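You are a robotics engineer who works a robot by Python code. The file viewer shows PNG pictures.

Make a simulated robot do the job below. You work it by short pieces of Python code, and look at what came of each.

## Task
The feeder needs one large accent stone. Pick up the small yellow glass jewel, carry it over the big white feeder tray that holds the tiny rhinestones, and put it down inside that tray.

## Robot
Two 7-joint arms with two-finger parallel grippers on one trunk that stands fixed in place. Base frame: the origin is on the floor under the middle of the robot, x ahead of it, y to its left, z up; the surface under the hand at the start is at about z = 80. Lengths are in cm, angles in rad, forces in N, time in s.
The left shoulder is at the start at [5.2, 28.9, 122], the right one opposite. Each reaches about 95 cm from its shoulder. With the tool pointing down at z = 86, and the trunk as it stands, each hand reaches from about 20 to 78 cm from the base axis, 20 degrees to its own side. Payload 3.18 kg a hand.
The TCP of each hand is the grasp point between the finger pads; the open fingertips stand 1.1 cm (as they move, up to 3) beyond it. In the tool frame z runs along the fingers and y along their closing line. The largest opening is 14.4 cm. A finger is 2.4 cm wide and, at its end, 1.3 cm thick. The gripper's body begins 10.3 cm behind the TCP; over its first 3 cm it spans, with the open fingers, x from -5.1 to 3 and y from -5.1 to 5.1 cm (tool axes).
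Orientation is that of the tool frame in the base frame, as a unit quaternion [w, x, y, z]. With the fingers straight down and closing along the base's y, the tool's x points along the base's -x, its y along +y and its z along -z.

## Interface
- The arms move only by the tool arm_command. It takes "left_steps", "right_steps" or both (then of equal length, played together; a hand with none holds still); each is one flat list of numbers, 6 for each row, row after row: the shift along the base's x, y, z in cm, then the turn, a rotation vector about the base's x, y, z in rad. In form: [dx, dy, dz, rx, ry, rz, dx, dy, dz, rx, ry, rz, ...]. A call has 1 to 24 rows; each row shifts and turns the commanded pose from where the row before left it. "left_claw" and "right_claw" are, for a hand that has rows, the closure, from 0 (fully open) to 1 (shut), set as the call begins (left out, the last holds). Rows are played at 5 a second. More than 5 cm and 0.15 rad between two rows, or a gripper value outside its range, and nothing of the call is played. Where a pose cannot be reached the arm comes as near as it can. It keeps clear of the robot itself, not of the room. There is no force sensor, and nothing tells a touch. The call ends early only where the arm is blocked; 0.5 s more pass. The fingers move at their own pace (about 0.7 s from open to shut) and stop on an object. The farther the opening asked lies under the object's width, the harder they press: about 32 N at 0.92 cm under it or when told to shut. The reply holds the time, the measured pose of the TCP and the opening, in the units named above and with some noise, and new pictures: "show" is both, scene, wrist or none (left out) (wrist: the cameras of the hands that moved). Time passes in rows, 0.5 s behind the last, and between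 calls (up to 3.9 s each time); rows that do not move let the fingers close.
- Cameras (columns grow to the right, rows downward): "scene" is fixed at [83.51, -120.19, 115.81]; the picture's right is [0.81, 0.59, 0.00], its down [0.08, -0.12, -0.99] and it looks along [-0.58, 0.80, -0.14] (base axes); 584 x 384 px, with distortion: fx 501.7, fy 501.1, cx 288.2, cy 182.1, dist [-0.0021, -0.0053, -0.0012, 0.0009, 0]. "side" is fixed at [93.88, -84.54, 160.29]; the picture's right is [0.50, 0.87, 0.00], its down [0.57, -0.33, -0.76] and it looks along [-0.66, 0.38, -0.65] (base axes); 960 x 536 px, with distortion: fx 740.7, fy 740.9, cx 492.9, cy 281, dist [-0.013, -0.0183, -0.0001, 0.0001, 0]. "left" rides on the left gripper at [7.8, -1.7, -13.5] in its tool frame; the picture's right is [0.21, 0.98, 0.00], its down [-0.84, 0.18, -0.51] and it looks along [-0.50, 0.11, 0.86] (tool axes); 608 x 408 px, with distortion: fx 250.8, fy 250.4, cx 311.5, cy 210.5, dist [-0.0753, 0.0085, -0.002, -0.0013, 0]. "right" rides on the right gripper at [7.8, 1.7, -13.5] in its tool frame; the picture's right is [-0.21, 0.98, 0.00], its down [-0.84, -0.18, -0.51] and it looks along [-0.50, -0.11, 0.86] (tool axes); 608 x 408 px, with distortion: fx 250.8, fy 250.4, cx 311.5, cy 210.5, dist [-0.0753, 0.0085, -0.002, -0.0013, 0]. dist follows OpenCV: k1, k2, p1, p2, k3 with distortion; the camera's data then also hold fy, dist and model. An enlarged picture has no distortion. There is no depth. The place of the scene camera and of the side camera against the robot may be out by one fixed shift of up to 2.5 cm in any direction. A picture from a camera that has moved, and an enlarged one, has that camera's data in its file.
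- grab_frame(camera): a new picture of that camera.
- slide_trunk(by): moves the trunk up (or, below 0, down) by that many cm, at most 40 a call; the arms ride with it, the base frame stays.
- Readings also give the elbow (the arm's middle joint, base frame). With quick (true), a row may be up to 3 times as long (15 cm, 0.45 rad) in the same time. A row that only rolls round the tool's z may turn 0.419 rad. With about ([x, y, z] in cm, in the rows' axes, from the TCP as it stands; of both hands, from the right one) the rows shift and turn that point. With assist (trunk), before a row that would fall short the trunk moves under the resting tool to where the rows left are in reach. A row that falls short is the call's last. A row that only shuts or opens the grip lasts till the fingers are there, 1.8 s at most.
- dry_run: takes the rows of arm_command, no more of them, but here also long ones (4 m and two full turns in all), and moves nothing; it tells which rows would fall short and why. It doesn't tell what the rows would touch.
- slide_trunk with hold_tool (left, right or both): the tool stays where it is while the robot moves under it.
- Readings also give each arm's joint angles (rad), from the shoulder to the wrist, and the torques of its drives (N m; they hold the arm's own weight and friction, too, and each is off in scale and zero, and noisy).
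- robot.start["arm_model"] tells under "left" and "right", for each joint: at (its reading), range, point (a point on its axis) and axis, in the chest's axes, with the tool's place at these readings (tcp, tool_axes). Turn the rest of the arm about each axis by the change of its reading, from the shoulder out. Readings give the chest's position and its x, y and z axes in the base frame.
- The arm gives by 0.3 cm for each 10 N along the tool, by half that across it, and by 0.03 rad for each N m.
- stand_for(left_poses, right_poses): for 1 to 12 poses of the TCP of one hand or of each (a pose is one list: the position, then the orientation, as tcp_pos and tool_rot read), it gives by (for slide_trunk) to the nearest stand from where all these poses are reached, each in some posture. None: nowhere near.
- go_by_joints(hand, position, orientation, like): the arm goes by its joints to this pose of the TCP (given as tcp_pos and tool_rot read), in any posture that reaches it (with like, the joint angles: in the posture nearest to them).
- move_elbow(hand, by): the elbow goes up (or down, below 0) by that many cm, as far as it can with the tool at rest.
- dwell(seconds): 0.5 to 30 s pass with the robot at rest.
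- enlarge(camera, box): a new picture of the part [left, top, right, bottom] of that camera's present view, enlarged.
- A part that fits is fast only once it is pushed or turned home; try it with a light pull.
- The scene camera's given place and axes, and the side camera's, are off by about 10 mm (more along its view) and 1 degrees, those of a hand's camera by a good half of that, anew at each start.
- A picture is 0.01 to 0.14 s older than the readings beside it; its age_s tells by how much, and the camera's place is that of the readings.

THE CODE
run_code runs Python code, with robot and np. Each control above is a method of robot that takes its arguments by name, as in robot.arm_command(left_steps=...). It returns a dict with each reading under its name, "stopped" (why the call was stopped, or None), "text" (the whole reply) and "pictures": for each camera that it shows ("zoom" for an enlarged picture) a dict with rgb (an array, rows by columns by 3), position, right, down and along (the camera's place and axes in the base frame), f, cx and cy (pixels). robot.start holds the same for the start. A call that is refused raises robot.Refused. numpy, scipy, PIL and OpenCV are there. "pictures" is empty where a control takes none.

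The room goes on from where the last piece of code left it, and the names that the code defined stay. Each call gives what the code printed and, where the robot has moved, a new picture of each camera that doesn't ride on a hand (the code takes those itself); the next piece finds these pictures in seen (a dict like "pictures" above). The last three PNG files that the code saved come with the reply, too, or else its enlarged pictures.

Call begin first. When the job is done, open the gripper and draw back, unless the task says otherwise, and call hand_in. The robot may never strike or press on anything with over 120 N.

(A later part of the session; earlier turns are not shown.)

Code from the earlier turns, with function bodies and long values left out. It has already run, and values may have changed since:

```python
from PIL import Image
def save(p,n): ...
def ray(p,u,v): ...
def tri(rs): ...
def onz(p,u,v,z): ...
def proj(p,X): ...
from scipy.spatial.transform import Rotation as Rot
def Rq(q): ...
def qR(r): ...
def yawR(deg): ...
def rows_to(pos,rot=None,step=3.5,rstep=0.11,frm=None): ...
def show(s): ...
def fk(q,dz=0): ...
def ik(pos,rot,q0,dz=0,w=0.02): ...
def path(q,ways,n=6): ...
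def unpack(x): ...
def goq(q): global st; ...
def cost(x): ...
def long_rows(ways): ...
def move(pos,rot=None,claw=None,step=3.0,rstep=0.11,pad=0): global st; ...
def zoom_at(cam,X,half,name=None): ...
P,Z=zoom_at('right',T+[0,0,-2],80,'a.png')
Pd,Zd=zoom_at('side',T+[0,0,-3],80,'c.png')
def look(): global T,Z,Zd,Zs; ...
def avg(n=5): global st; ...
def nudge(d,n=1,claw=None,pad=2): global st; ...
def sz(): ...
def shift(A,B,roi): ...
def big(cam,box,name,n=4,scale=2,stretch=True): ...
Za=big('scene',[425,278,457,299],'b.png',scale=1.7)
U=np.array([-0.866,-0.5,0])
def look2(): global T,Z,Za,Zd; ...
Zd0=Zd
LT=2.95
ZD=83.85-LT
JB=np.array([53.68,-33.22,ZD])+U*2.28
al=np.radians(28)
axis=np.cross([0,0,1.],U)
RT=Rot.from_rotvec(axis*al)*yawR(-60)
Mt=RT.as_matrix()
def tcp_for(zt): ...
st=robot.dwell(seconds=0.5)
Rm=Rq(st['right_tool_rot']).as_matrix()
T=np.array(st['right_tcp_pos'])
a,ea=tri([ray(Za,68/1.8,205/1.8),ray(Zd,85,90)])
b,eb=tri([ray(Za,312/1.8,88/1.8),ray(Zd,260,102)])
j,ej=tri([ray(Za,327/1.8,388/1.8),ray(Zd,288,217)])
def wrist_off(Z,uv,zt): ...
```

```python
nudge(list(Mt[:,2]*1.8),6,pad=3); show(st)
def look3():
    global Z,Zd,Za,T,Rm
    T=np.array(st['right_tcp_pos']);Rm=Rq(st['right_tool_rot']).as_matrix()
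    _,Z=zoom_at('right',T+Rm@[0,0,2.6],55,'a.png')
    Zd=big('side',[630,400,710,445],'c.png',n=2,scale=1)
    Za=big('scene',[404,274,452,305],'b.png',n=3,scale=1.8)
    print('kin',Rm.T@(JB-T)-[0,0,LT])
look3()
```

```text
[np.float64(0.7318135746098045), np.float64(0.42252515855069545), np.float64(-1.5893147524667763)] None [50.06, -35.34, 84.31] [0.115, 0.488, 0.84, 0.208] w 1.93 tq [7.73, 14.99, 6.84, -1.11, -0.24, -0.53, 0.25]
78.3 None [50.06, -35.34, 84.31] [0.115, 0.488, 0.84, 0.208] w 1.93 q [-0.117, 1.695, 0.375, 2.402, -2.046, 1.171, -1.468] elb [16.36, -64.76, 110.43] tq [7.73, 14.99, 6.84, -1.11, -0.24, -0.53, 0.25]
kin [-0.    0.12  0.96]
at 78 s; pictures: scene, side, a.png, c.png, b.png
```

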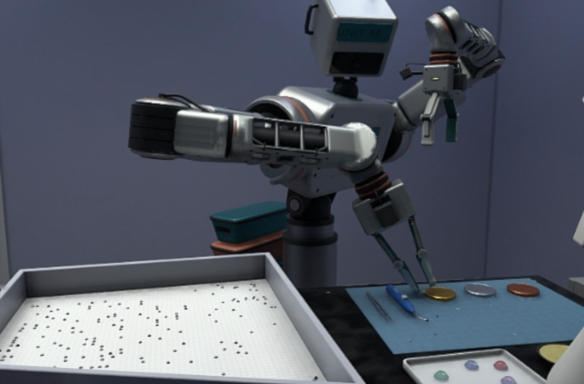

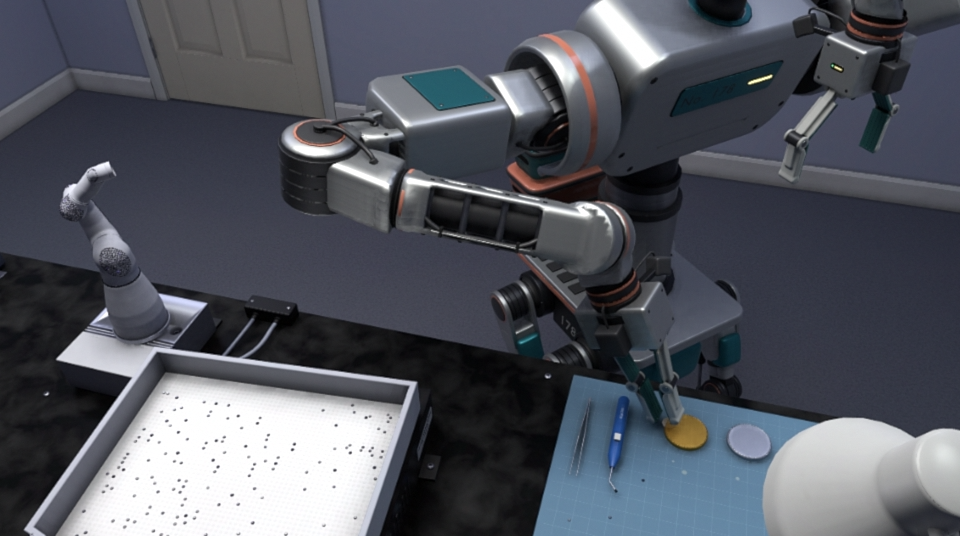

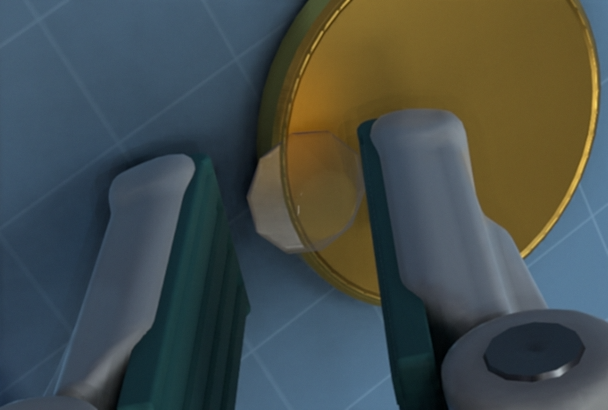

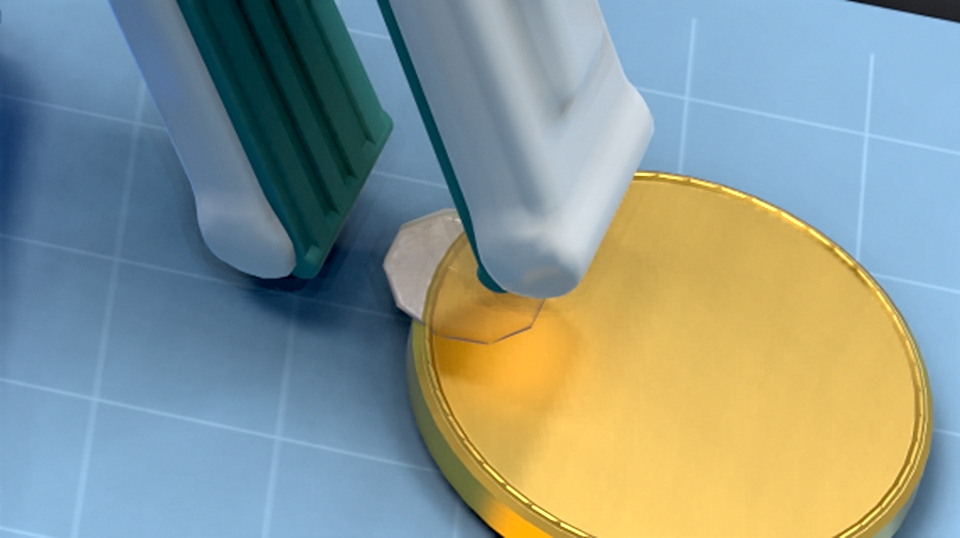

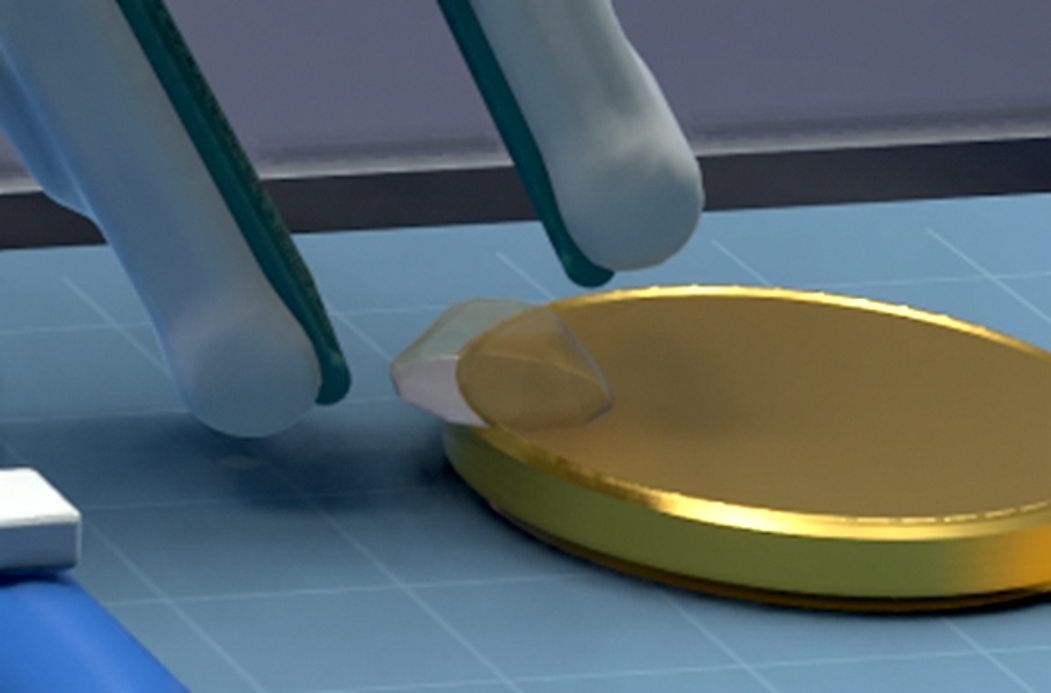

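```python
off=wrist_off(Z,(305,192),0.92);print(off)
nudge(list(Rm[:,2]*0.85+Rm[:,1]*np.clip(off[1]+0.03,-0.08,0.08)),5,pad=3); show(st)
look3()
```

```text
[-0.06  0.05  0.92]
[np.float64(0.39603287612518606), np.float64(0.2351921147358167), np.float64(-0.7185071784333216)] None [50.6, -35.03, 83.55] [0.116, 0.488, 0.84, 0.207] w 1.93 tq [7.01, 15.21, 6.04, -0.09, -0.06, -0.77, 0.38]
80.0 None [50.6, -35.03, 83.55] [0.116, 0.488, 0.84, 0.207] w 1.93 q [-0.159, 1.733, 0.377, 2.393, -2.046, 1.114, -1.426] elb [16.87, -64.68, 111.53] tq [7.01, 15.21, 6.04, -0.09, -0.06, -0.77, 0.38]
kin [ 0.01 -0.07 -0.  ]
at 80 s; pictures: scene, side, a.png, c.png, b.png
```

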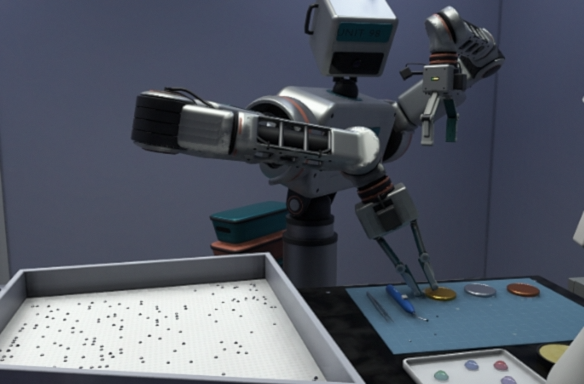

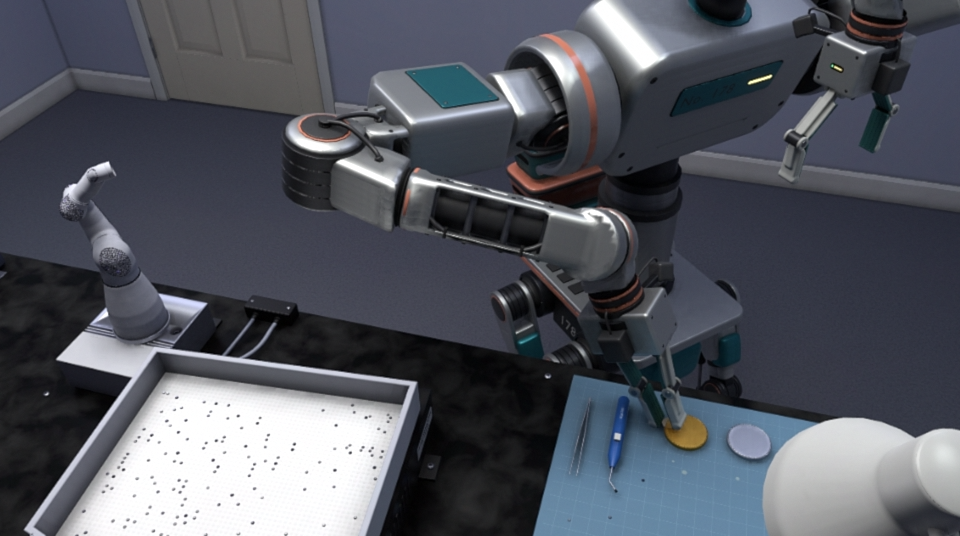

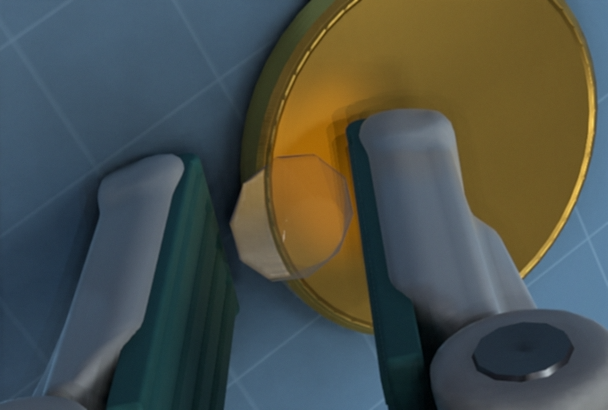

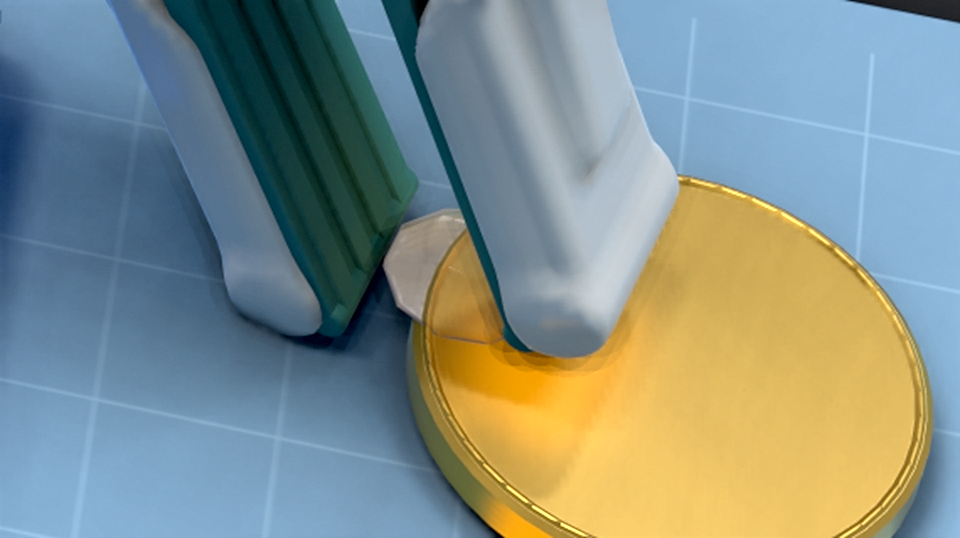

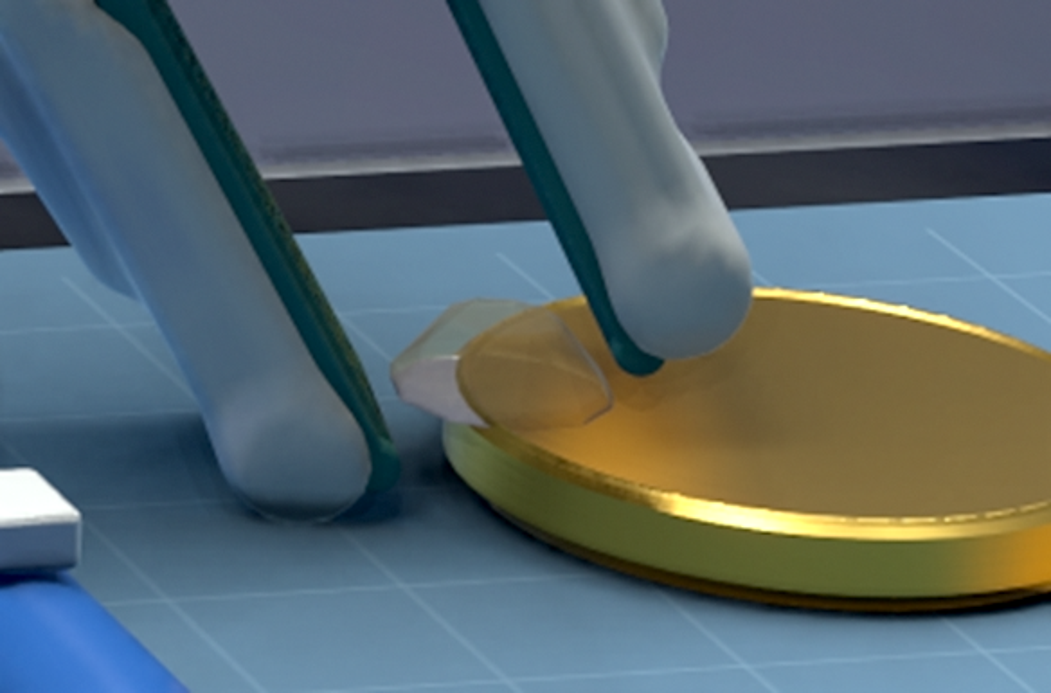

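```python
nudge([0,0,0],claw=1-1.25/14.4,pad=5)
look3()
```

```text
[0, 0, 0] None [50.63, -34.96, 83.73] [0.119, 0.487, 0.839, 0.212] w 1.49 tq [7.73, 14.05, 6.02, -0.95, -0.12, -0.23, 0.4]
kin [-0.03 -0.25  0.13]
at 82 s; pictures: scene, side, a.png, c.png, b.png
```

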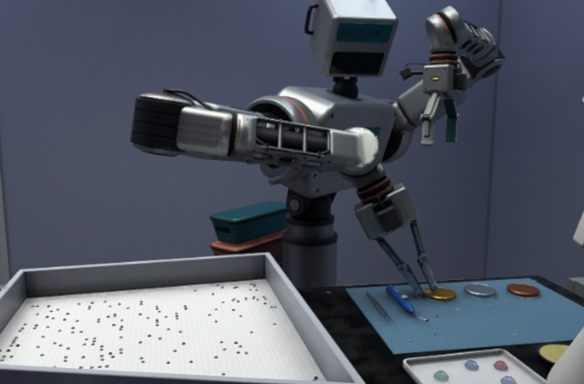

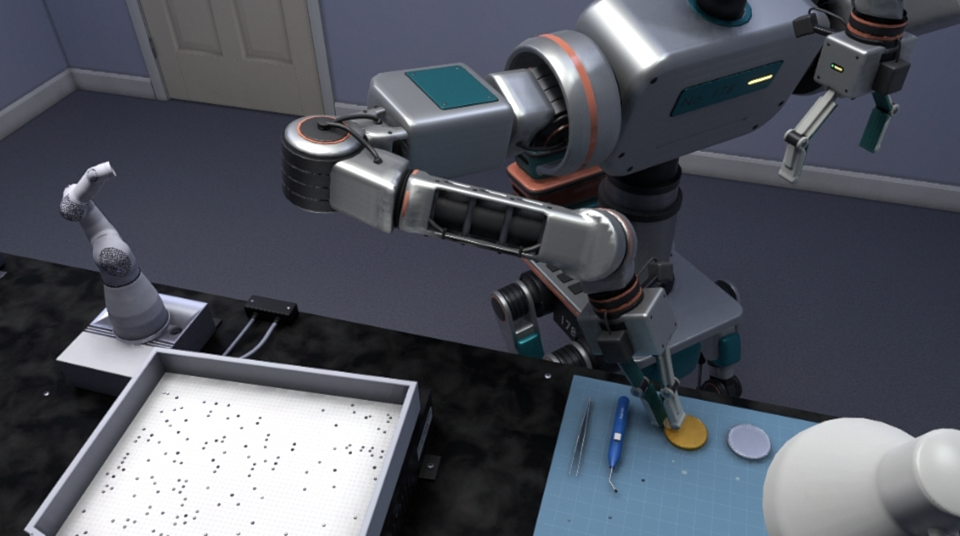

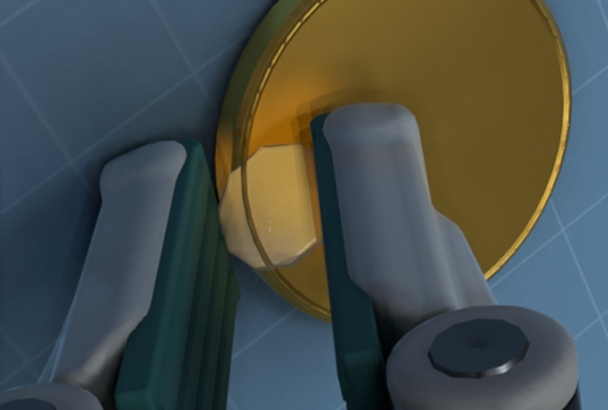

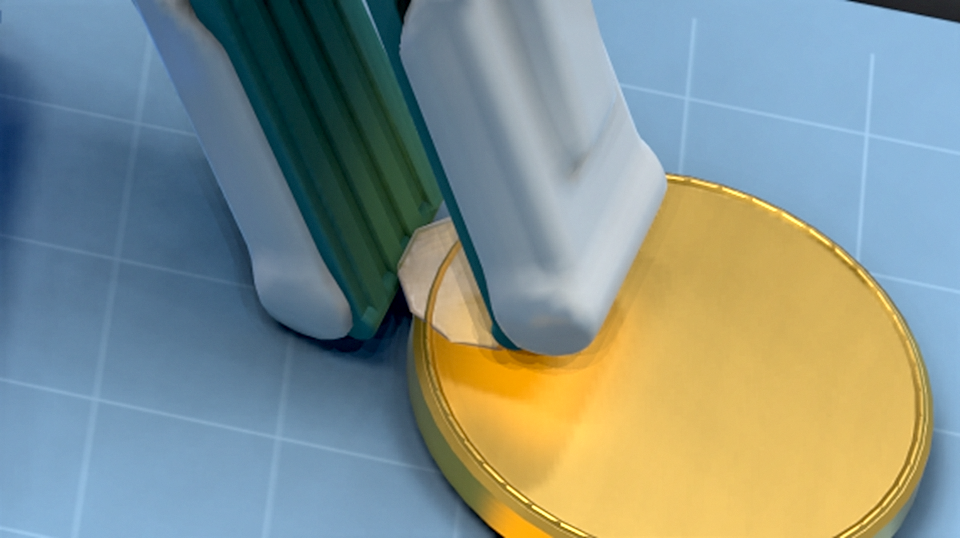

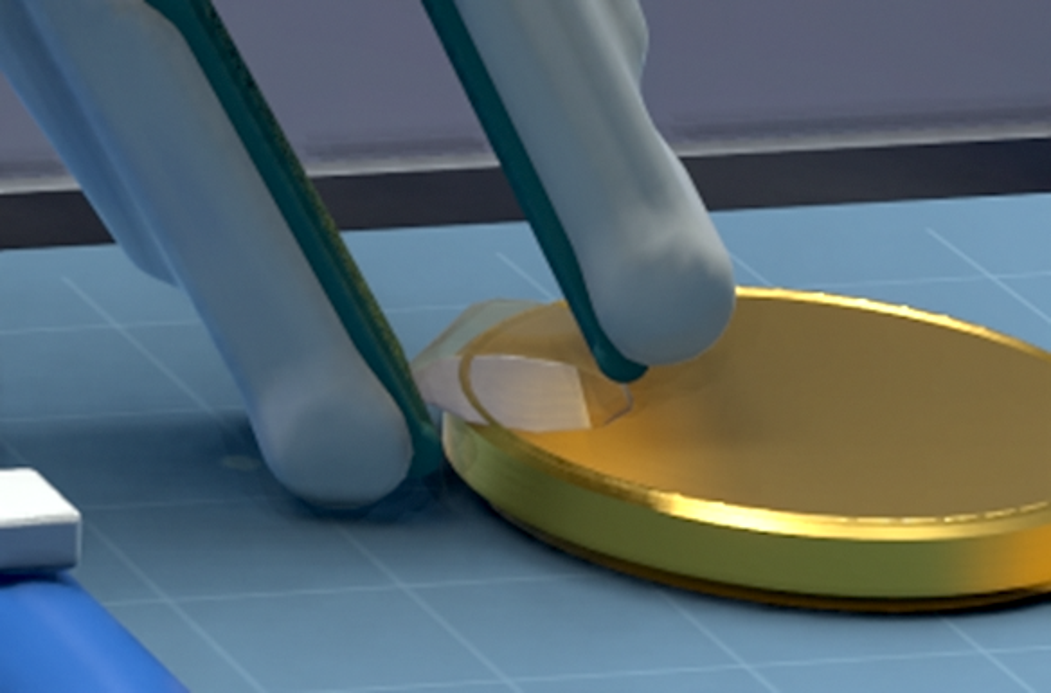

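```python
nudge(list(-Rm[:,2]*0.8),8,pad=2)
look3()
```

```text
[np.float64(-0.32487264983328257), np.float64(-0.19182659381420628), np.float64(0.7054504371647531)] None [50.08, -35.17, 84.19] [0.118, 0.487, 0.839, 0.212] w 1.49 tq [7.72, 15.57, 6.88, -0.59, -0.25, -0.58, 0.28]
kin [-0.13  0.05  0.81]
at 84 s; pictures: scene, side, a.png, c.png, b.png
```

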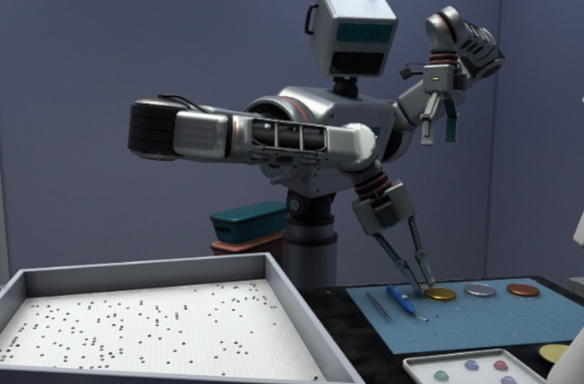

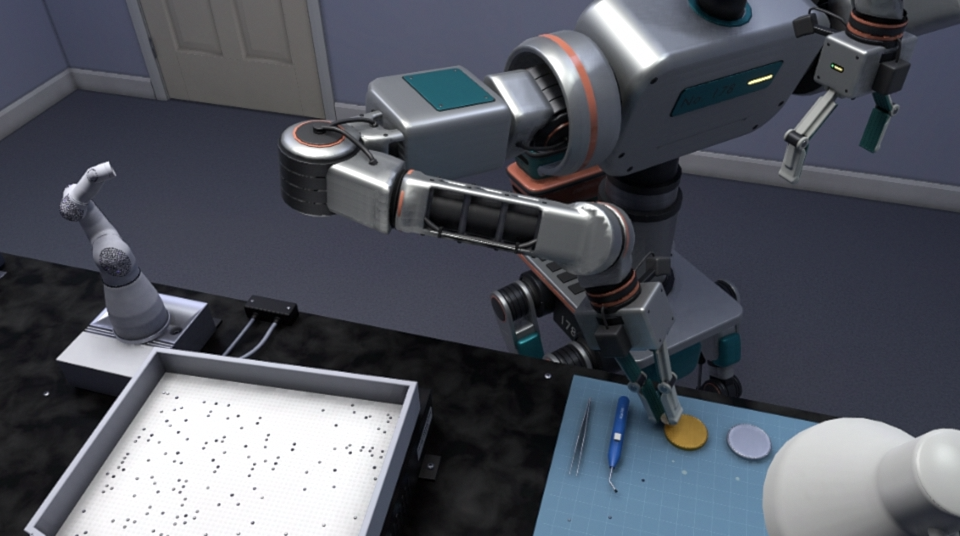

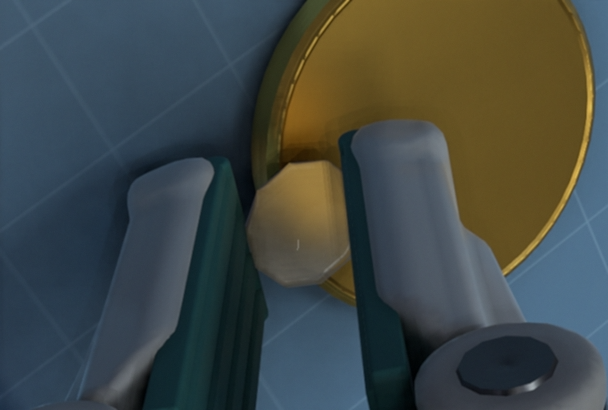

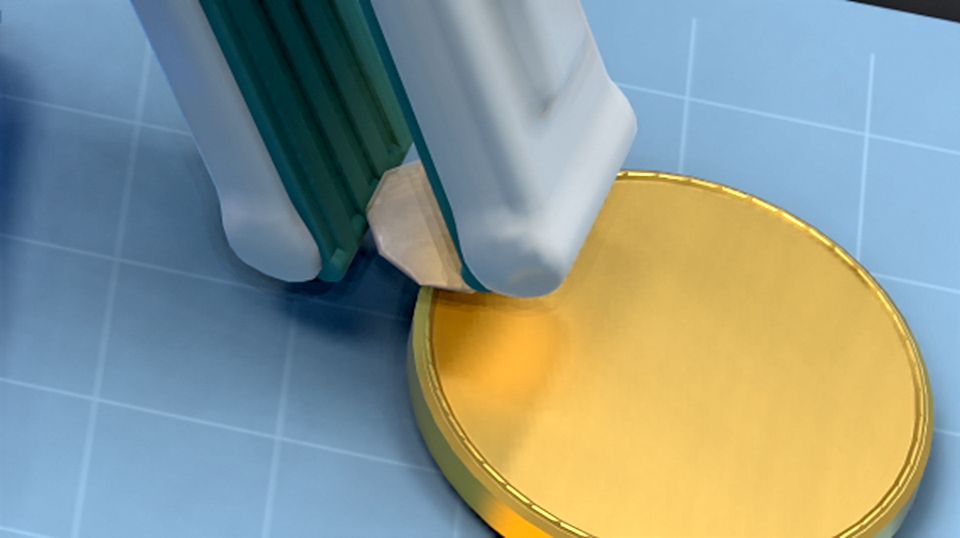

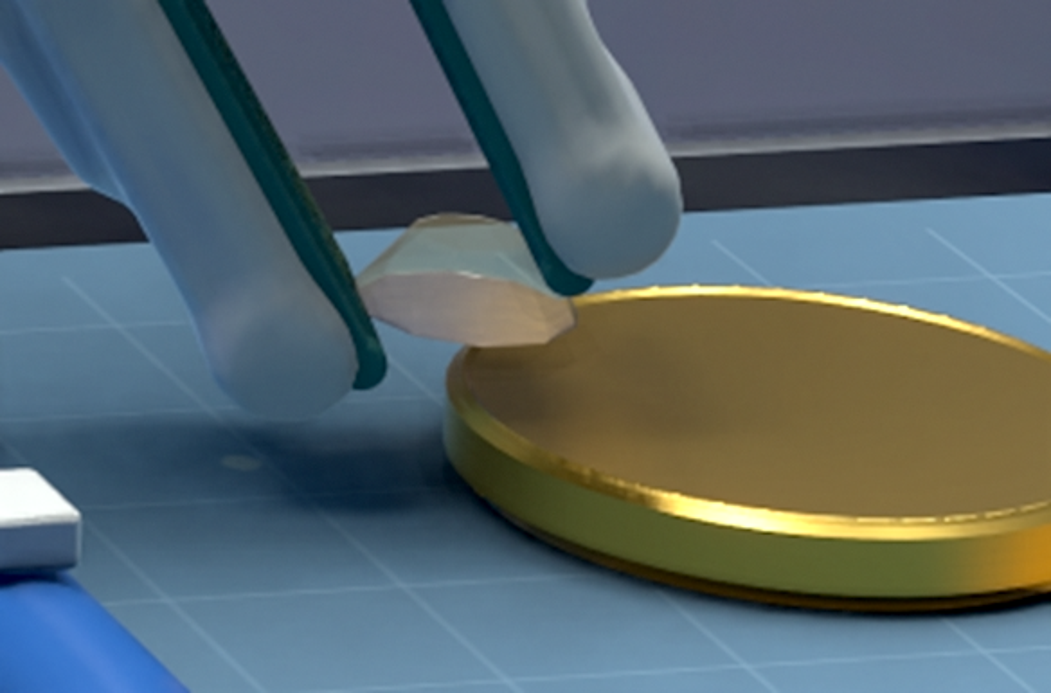

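```python
nudge([0,0,0.6],3,pad=0)
nudge(list(-U*1.5),5,pad=2)
WB=[262,170,372,244]
P=robot.grab_frame(camera='right')['pictures']['right'];u,v=proj(P,np.array(st['right_tcp_pos'])+Rm@[-0.29,-0.12,2.8]);WB=[int(u-40),int(v-27),int(u+40),int(v+27)]
def wz(): return robot.enlarge(camera='right',box=WB)['pictures']['zoom']
W0=wz();S0=sz()
st=robot.dwell(seconds=10);show(st)
W1=wz();S1=sz()
Image.fromarray(np.hstack([W0['rgb'],W1['rgb']])).save('a.png')
Image.fromarray(np.hstack([S0['rgb'],S1['rgb']])).save('b.png')
print(shift(W0,W1,(240,130,370,290)))
for y in (-100,-115):
    print(robot.dry_run(right_steps=long_rows([(np.array(st['right_tcp_pos'])+[0,0,6],RT),([52,-36,102],yawR(-60)),([46,-60,102],yawR((y-60)/2)),([41,-80,102],yawR(y)),([41,-80,92],yawR(y))]))['text'])
```

```text
[0, 0, 0.6] None [50.22, -35.12, 84.84] [0.118, 0.487, 0.839, 0.212] w 1.49 tq [8.58, 15.2, 7.13, -0.81, -0.15, -0.43, 0.25]
[np.float64(1.299), np.float64(0.75), np.float64(-0.0)] None [51.54, -34.61, 84.76] [0.117, 0.487, 0.84, 0.21] w 1.49 tq [9.03, 15.17, 6.98, -1.16, -0.31, -0.59, 0.3]
96.2 None [51.53, -34.57, 84.76] [0.119, 0.488, 0.839, 0.211] w 1.49 q [-0.169, 1.789, 0.41, 2.374, -1.993, 1.08, -1.405] elb [18.06, -64.21, 113.39] tq [8.82, 14.97, 6.81, -1.37, -0.23, -0.52, 0.25]
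[-0.29  0.25]
every row is in reach
every row is in reach
at 96 s; pictures: scene, side, a.png, b.png
```

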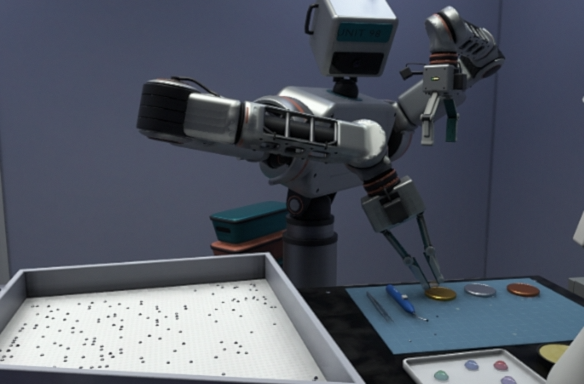

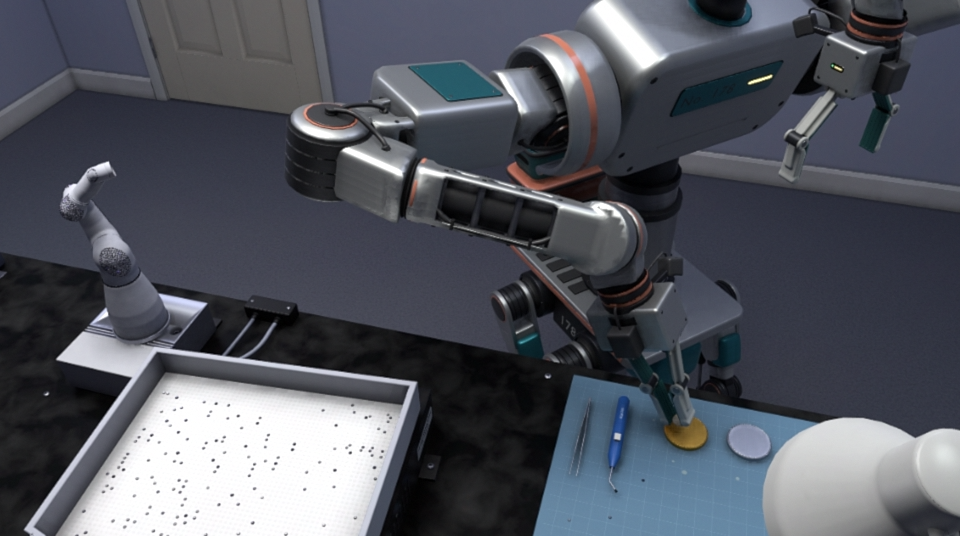

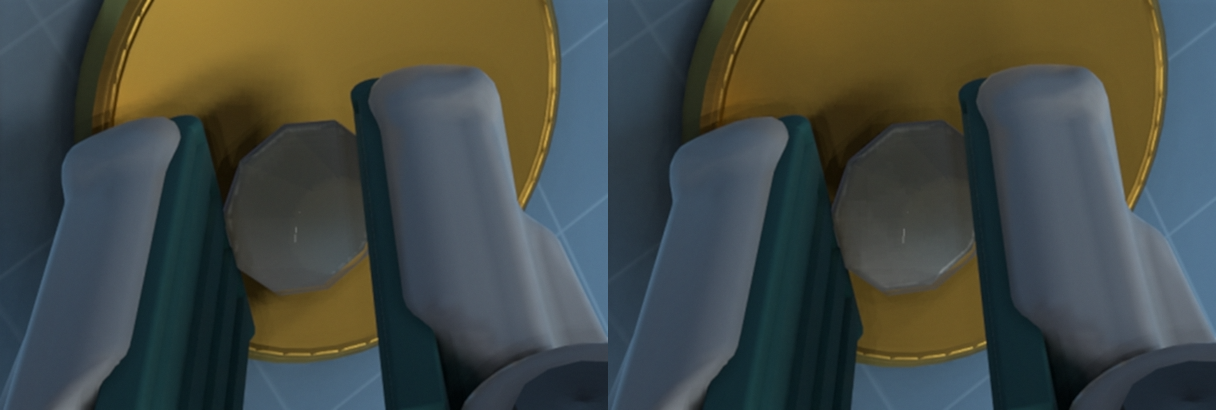

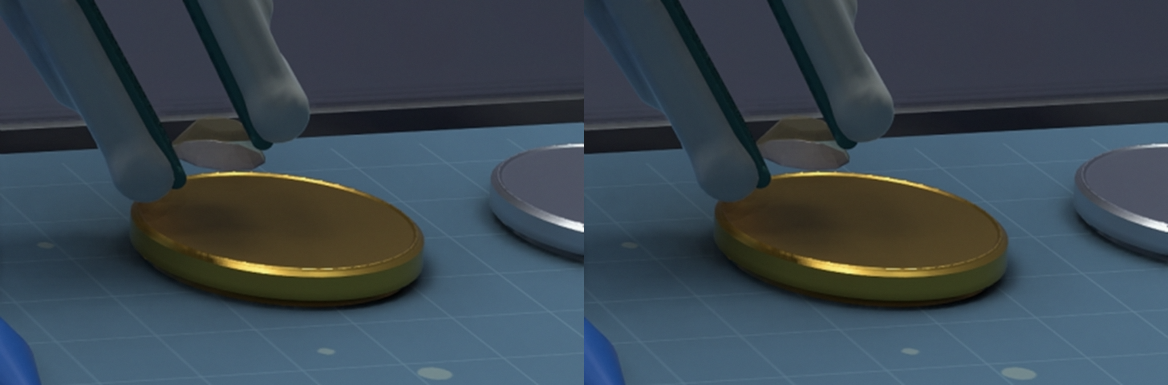

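```python
nudge([0,0,2.5],4,pad=0)
move([52.5,-34.5,88.5],yawR(-60),step=1,rstep=0.04)
W2=wz();print(shift(W0,W2,(240,130,370,290)))
if abs(st['right_grip_width']-1.49)<0.12 and not st['stopped']:
    move([50,-40,101],yawR(-60),step=1.2)
W3=wz();Image.fromarray(np.hstack([W2['rgb'],W3['rgb']])).save('a.png')
```

```text
[0, 0, 2.5] None [51.51, -34.43, 87.45] [0.119, 0.488, 0.839, 0.211] w 1.49 tq [9.15, 14.26, 6.46, -1.71, -0.21, -0.42, 0.25]
100.5 None [52.56, -34.36, 88.28] [-0.002, 0.499, 0.866, -0.003] w 1.19 q [-0.342, 2.295, 0.585, 2.03, -1.522, 1.389, -1.689] elb [28.9, -54.9, 125.53] tq [14.16, 10.58, 5.92, -4.57, 0.02, 0.11, 0.26]
[-10.68   3.99]
at 101 s; pictures: scene, side, a.png
```

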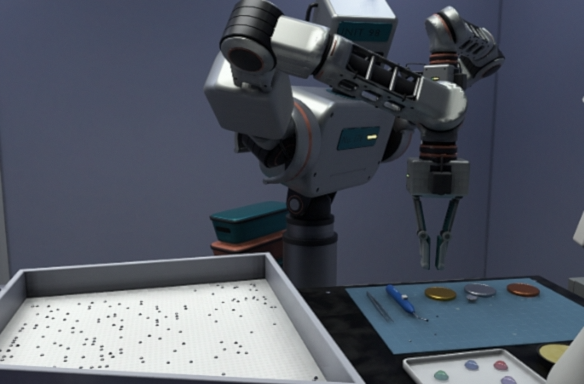

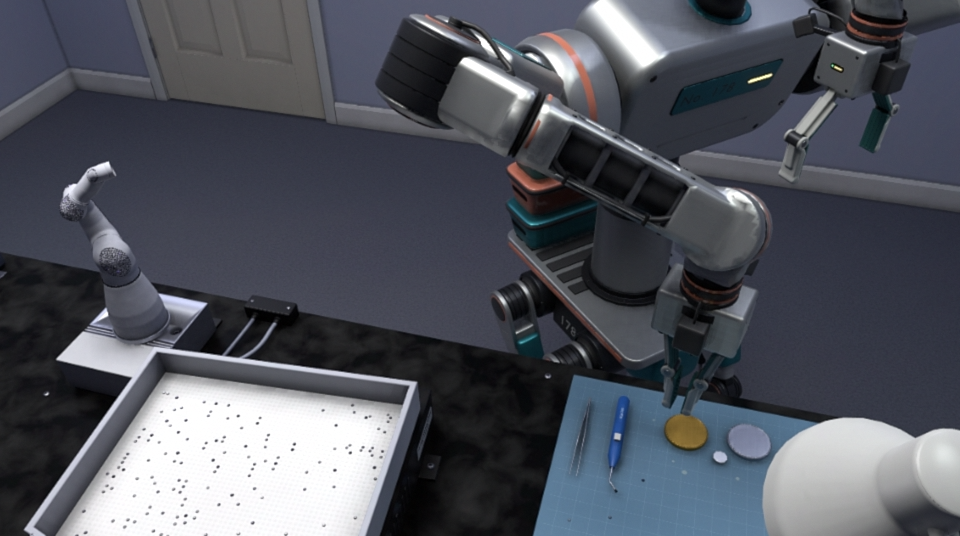

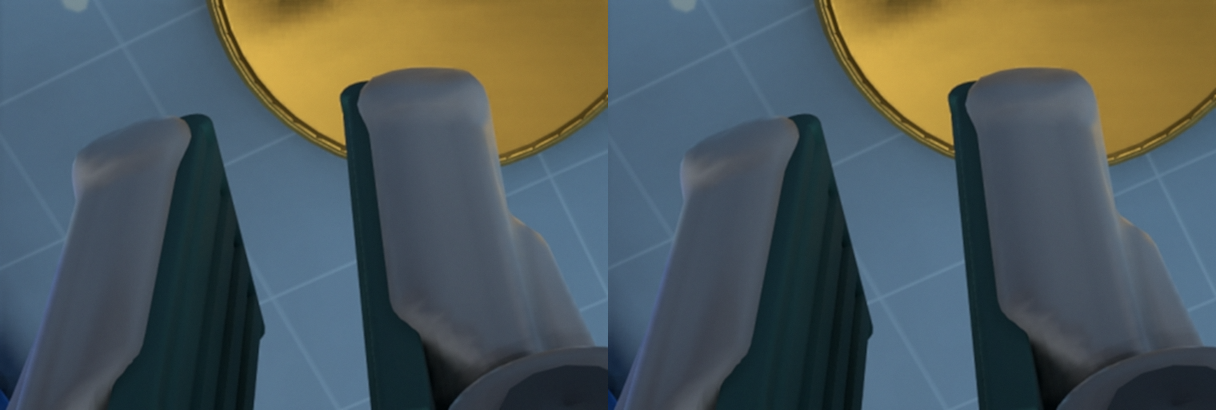

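```python
Zd=big('side',[680,435,760,480],'c.png',n=2,scale=1)
Za=big('scene',[452,284,494,312],'b.png',n=3,scale=1.8)
P=robot.grab_frame(camera='right')['pictures']['right'];save(P,'a.png')
```

```text
at 101 s; pictures: c.png, b.png, a.png
```

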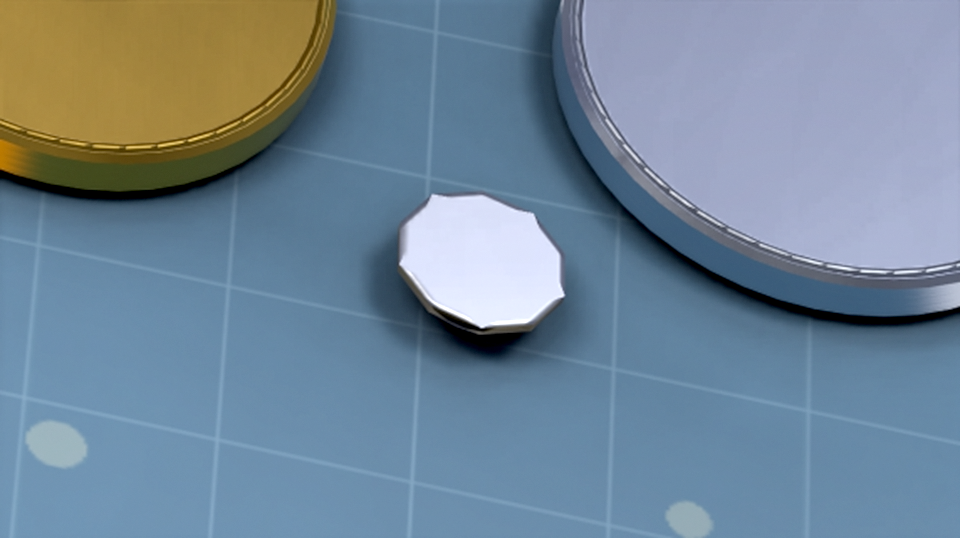

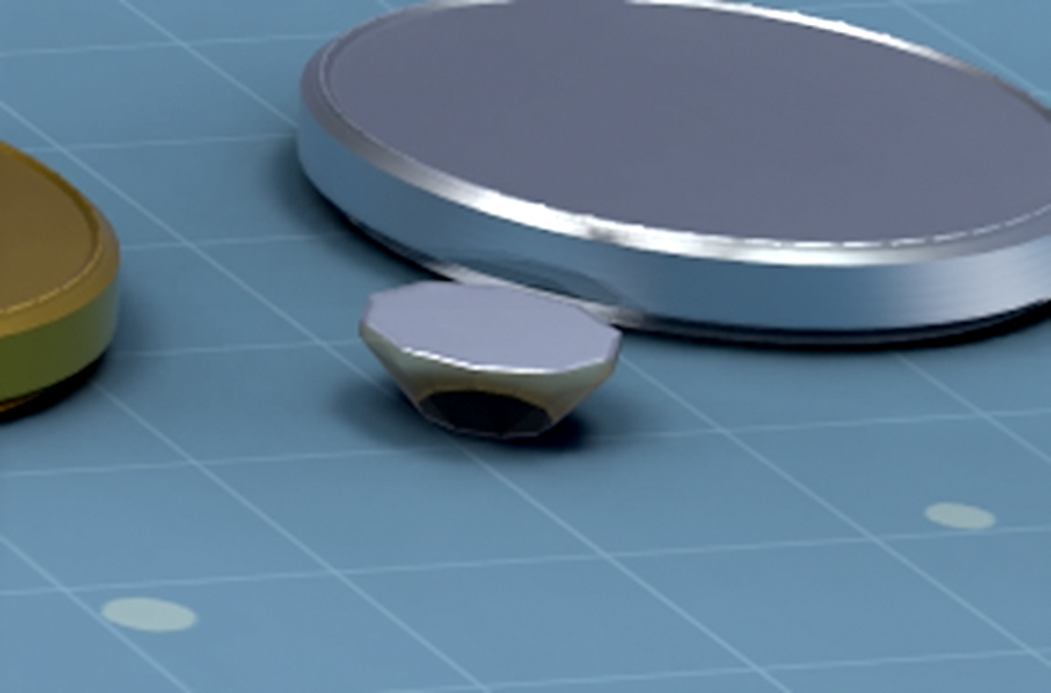

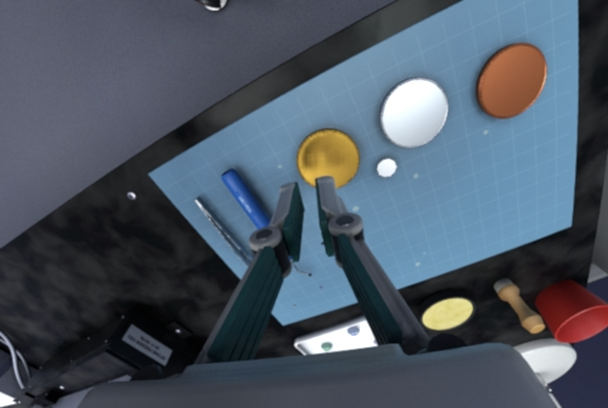

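```python
Jg=onz(P,386.5,167.5,80.85);print(Jg)
print('silver',onz(P,414,112,81.06),'gold',onz(P,328,159,81.06))
move([Jg[0],Jg[1]+0.3,90],yawR(-60),claw=1-2.5/14.4,step=2,pad=3)
P,Z=zoom_at('right',Jg,100,'a.png')
_,Zj=zoom_at('right',Jg,35,'b.png')
```

```text
[ 58.73 -32.39  80.85]
silver [ 58.68 -27.37  81.06] gold [ 53.48 -33.22  81.06]
102.2 None [58.6, -32.28, 90.21] [0.001, 0.5, 0.866, 0.0] w 2.53 q [-0.492, 2.412, 0.709, 1.805, -1.475, 1.436, -1.775] elb [32.77, -51.66, 125.35] tq [17.45, 7.33, 6.41, -4.55, -0.04, -0.1, 0.29]
at 102 s; pictures: scene, side, a.png, b.png
```

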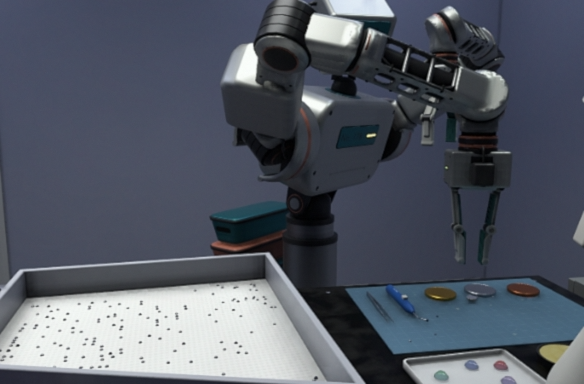

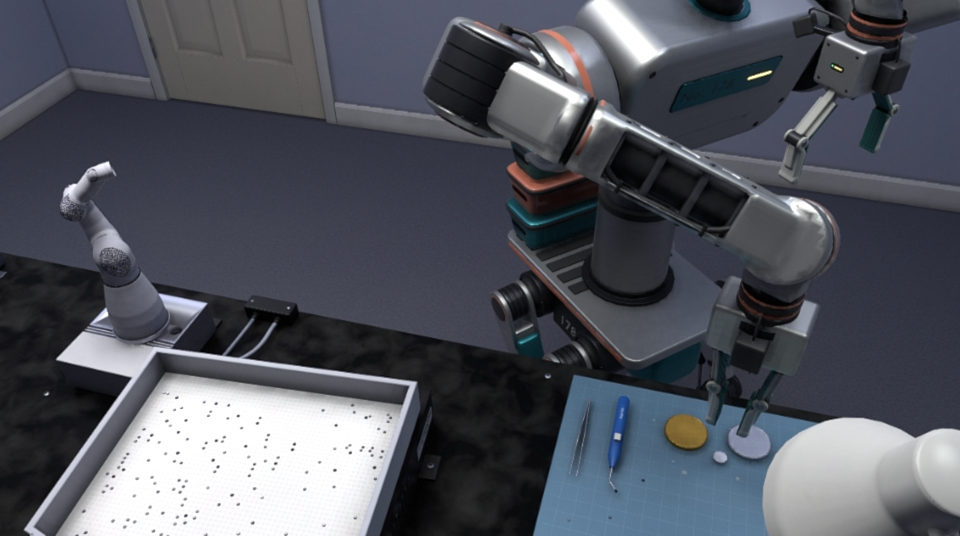

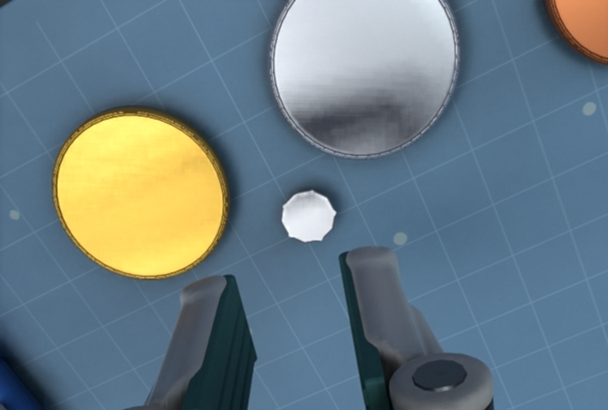

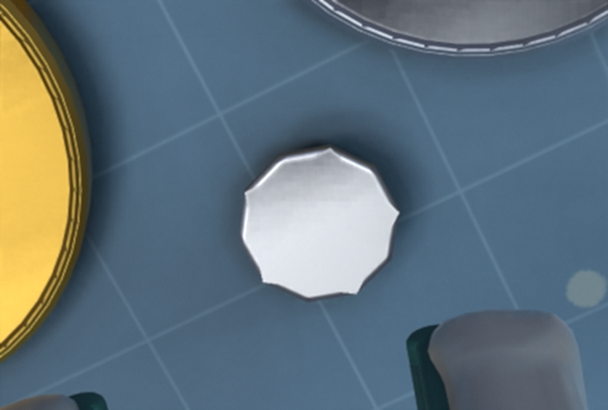

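```python
zt=80.85
vs=[(330,148),(371,170),(400,212),(390,260),(357,294),(308,300),(263,282),(241,240),(245,192),(282,156)]
V=np.array([onz(Zj,*v,zt) for v in vs]);c=V.mean(0);print(c)
print([(round(float(np.linalg.norm(v-c)),2),round(np.degrees(np.arctan2(*(v-c)[[1,0]])))) for v in V])
def circ(pts):
    X=np.array([onz(Z,*p,81.0)[:2] for p in pts]);A=np.c_[2*X,np.ones(len(X))];s=np.linalg.lstsq(A,(X**2).sum(1),rcond=None)[0]
    return s[:2],np.sqrt(s[2]+s[:2]@s[:2])
cg,rg=circ([(53,190),(140,108),(229,200),(150,280),(78,252),(205,135)]);cs_,rs=circ([(269,65),(360,159),(461,60),(297,133),(432,130),(285,5)])
print(cg,rg,cs_,rs)
for ang in range(-30,151,6):
    y=np.array([np.cos(np.radians(ang)),np.sin(np.radians(ang))]);x=np.array([-y[1],y[0]]);out=[]
    for dx in (0,-0.3):
        pts=np.array([c[:2]+x*(a+dx)+y*b*s for a in np.linspace(-1.2,1.2,7) for b in (1.15,1.8,2.45) for s in (1,-1)])
        out+=[np.linalg.norm(pts-cg,axis=1).min()-2.85,np.linalg.norm(pts-cs_,axis=1).min()-2.85]
    print(ang,np.array(out))
```

```text
[ 58.98 -32.56  80.85]
[(0.89, 100), (0.85, 66), (0.91, 28), (0.89, -8), (0.91, -43), (0.88, -80), (0.9, -116), (0.87, -151), (0.9, 172), (0.89, 135)]
[ 53.77 -33.57] 2.821900245087107 [ 59.08 -27.64] 2.7636898069348685
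-30 [-0.09  0.26 -0.33  0.56]
-24 [-0.21  0.49 -0.41  0.79]
-18 [-0.27  0.67 -0.41  0.97]
-12 [-0.27  0.79 -0.35  1.09]
-6 [-0.2   0.92 -0.22  1.22]
0 [-0.08  1.01 -0.09  1.3 ]
6 [-0.01  0.87 -0.01  1.17]
12 [0.01 0.74 0.   1.04]
18 [-0.03  0.6  -0.03  0.9 ]
24 [-0.13  0.42 -0.12  0.71]
30 [-0.23  0.16 -0.15  0.46]
36 [-0.27 -0.08 -0.14  0.21]
42 [-0.25 -0.29 -0.06 -0.01]
48 [-0.17 -0.47  0.06 -0.21]
54 [-0.04 -0.59  0.22 -0.37]
60 [ 0.14 -0.65  0.42 -0.48]
66 [ 0.35 -0.65  0.65 -0.53]
72 [ 0.59 -0.58  0.89 -0.53]
78 [ 0.85 -0.46  1.14 -0.47]
84 [ 1.03 -0.4   1.33 -0.4 ]
90 [ 1.16 -0.38  1.46 -0.37]
96 [ 1.29 -0.41  1.59 -0.42]
102 [ 1.39 -0.51  1.68 -0.51]
108 [ 1.24 -0.61  1.54 -0.65]
114 [ 1.12 -0.66  1.42 -0.76]
120 [ 0.96 -0.63  1.26 -0.8 ]
126 [ 0.76 -0.55  1.06 -0.77]
132 [ 0.51 -0.4   0.8  -0.66]
138 [ 0.27 -0.21  0.56 -0.5 ]
144 [ 0.07  0.01  0.35 -0.29]
150 [-0.09  0.26  0.16 -0.04]
at 102 s; pictures: none, as the robot has not moved
```

```python
RG2=yawR(-80);M2=RG2.as_matrix()
J2=np.array([58.94,-32.25,80.7])
move([*(J2+M2[:,1]*0.12)[:2],84.8],RG2,claw=1-2.2/14.4,step=1,rstep=0.06,pad=3)
def look4():
    global Z,Zd,Za,T,Rm
    T=np.array(st['right_tcp_pos']);Rm=Rq(st['right_tool_rot']).as_matrix()
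    _,Z=zoom_at('right',T+Rm@[0,0,2.8],60,'a.png')
    Zd=big('side',[680,430,760,475],'c.png',n=2,scale=1)
    Za=big('scene',[446,279,494,310],'b.png',n=3,scale=1.8)
look4()
```

```text
104.0 None [59.18, -32.21, 84.69] [-0.001, 0.642, 0.767, 0.0] w 2.2 q [-0.59, 2.426, 0.681, 1.806, -1.492, 1.309, -1.358] elb [34.88, -51.13, 123.51] tq [18.77, 7.4, 6.57, -4.38, 0.02, -0.04, 0.31]
at 104 s; pictures: scene, side, a.png, c.png, b.png
```

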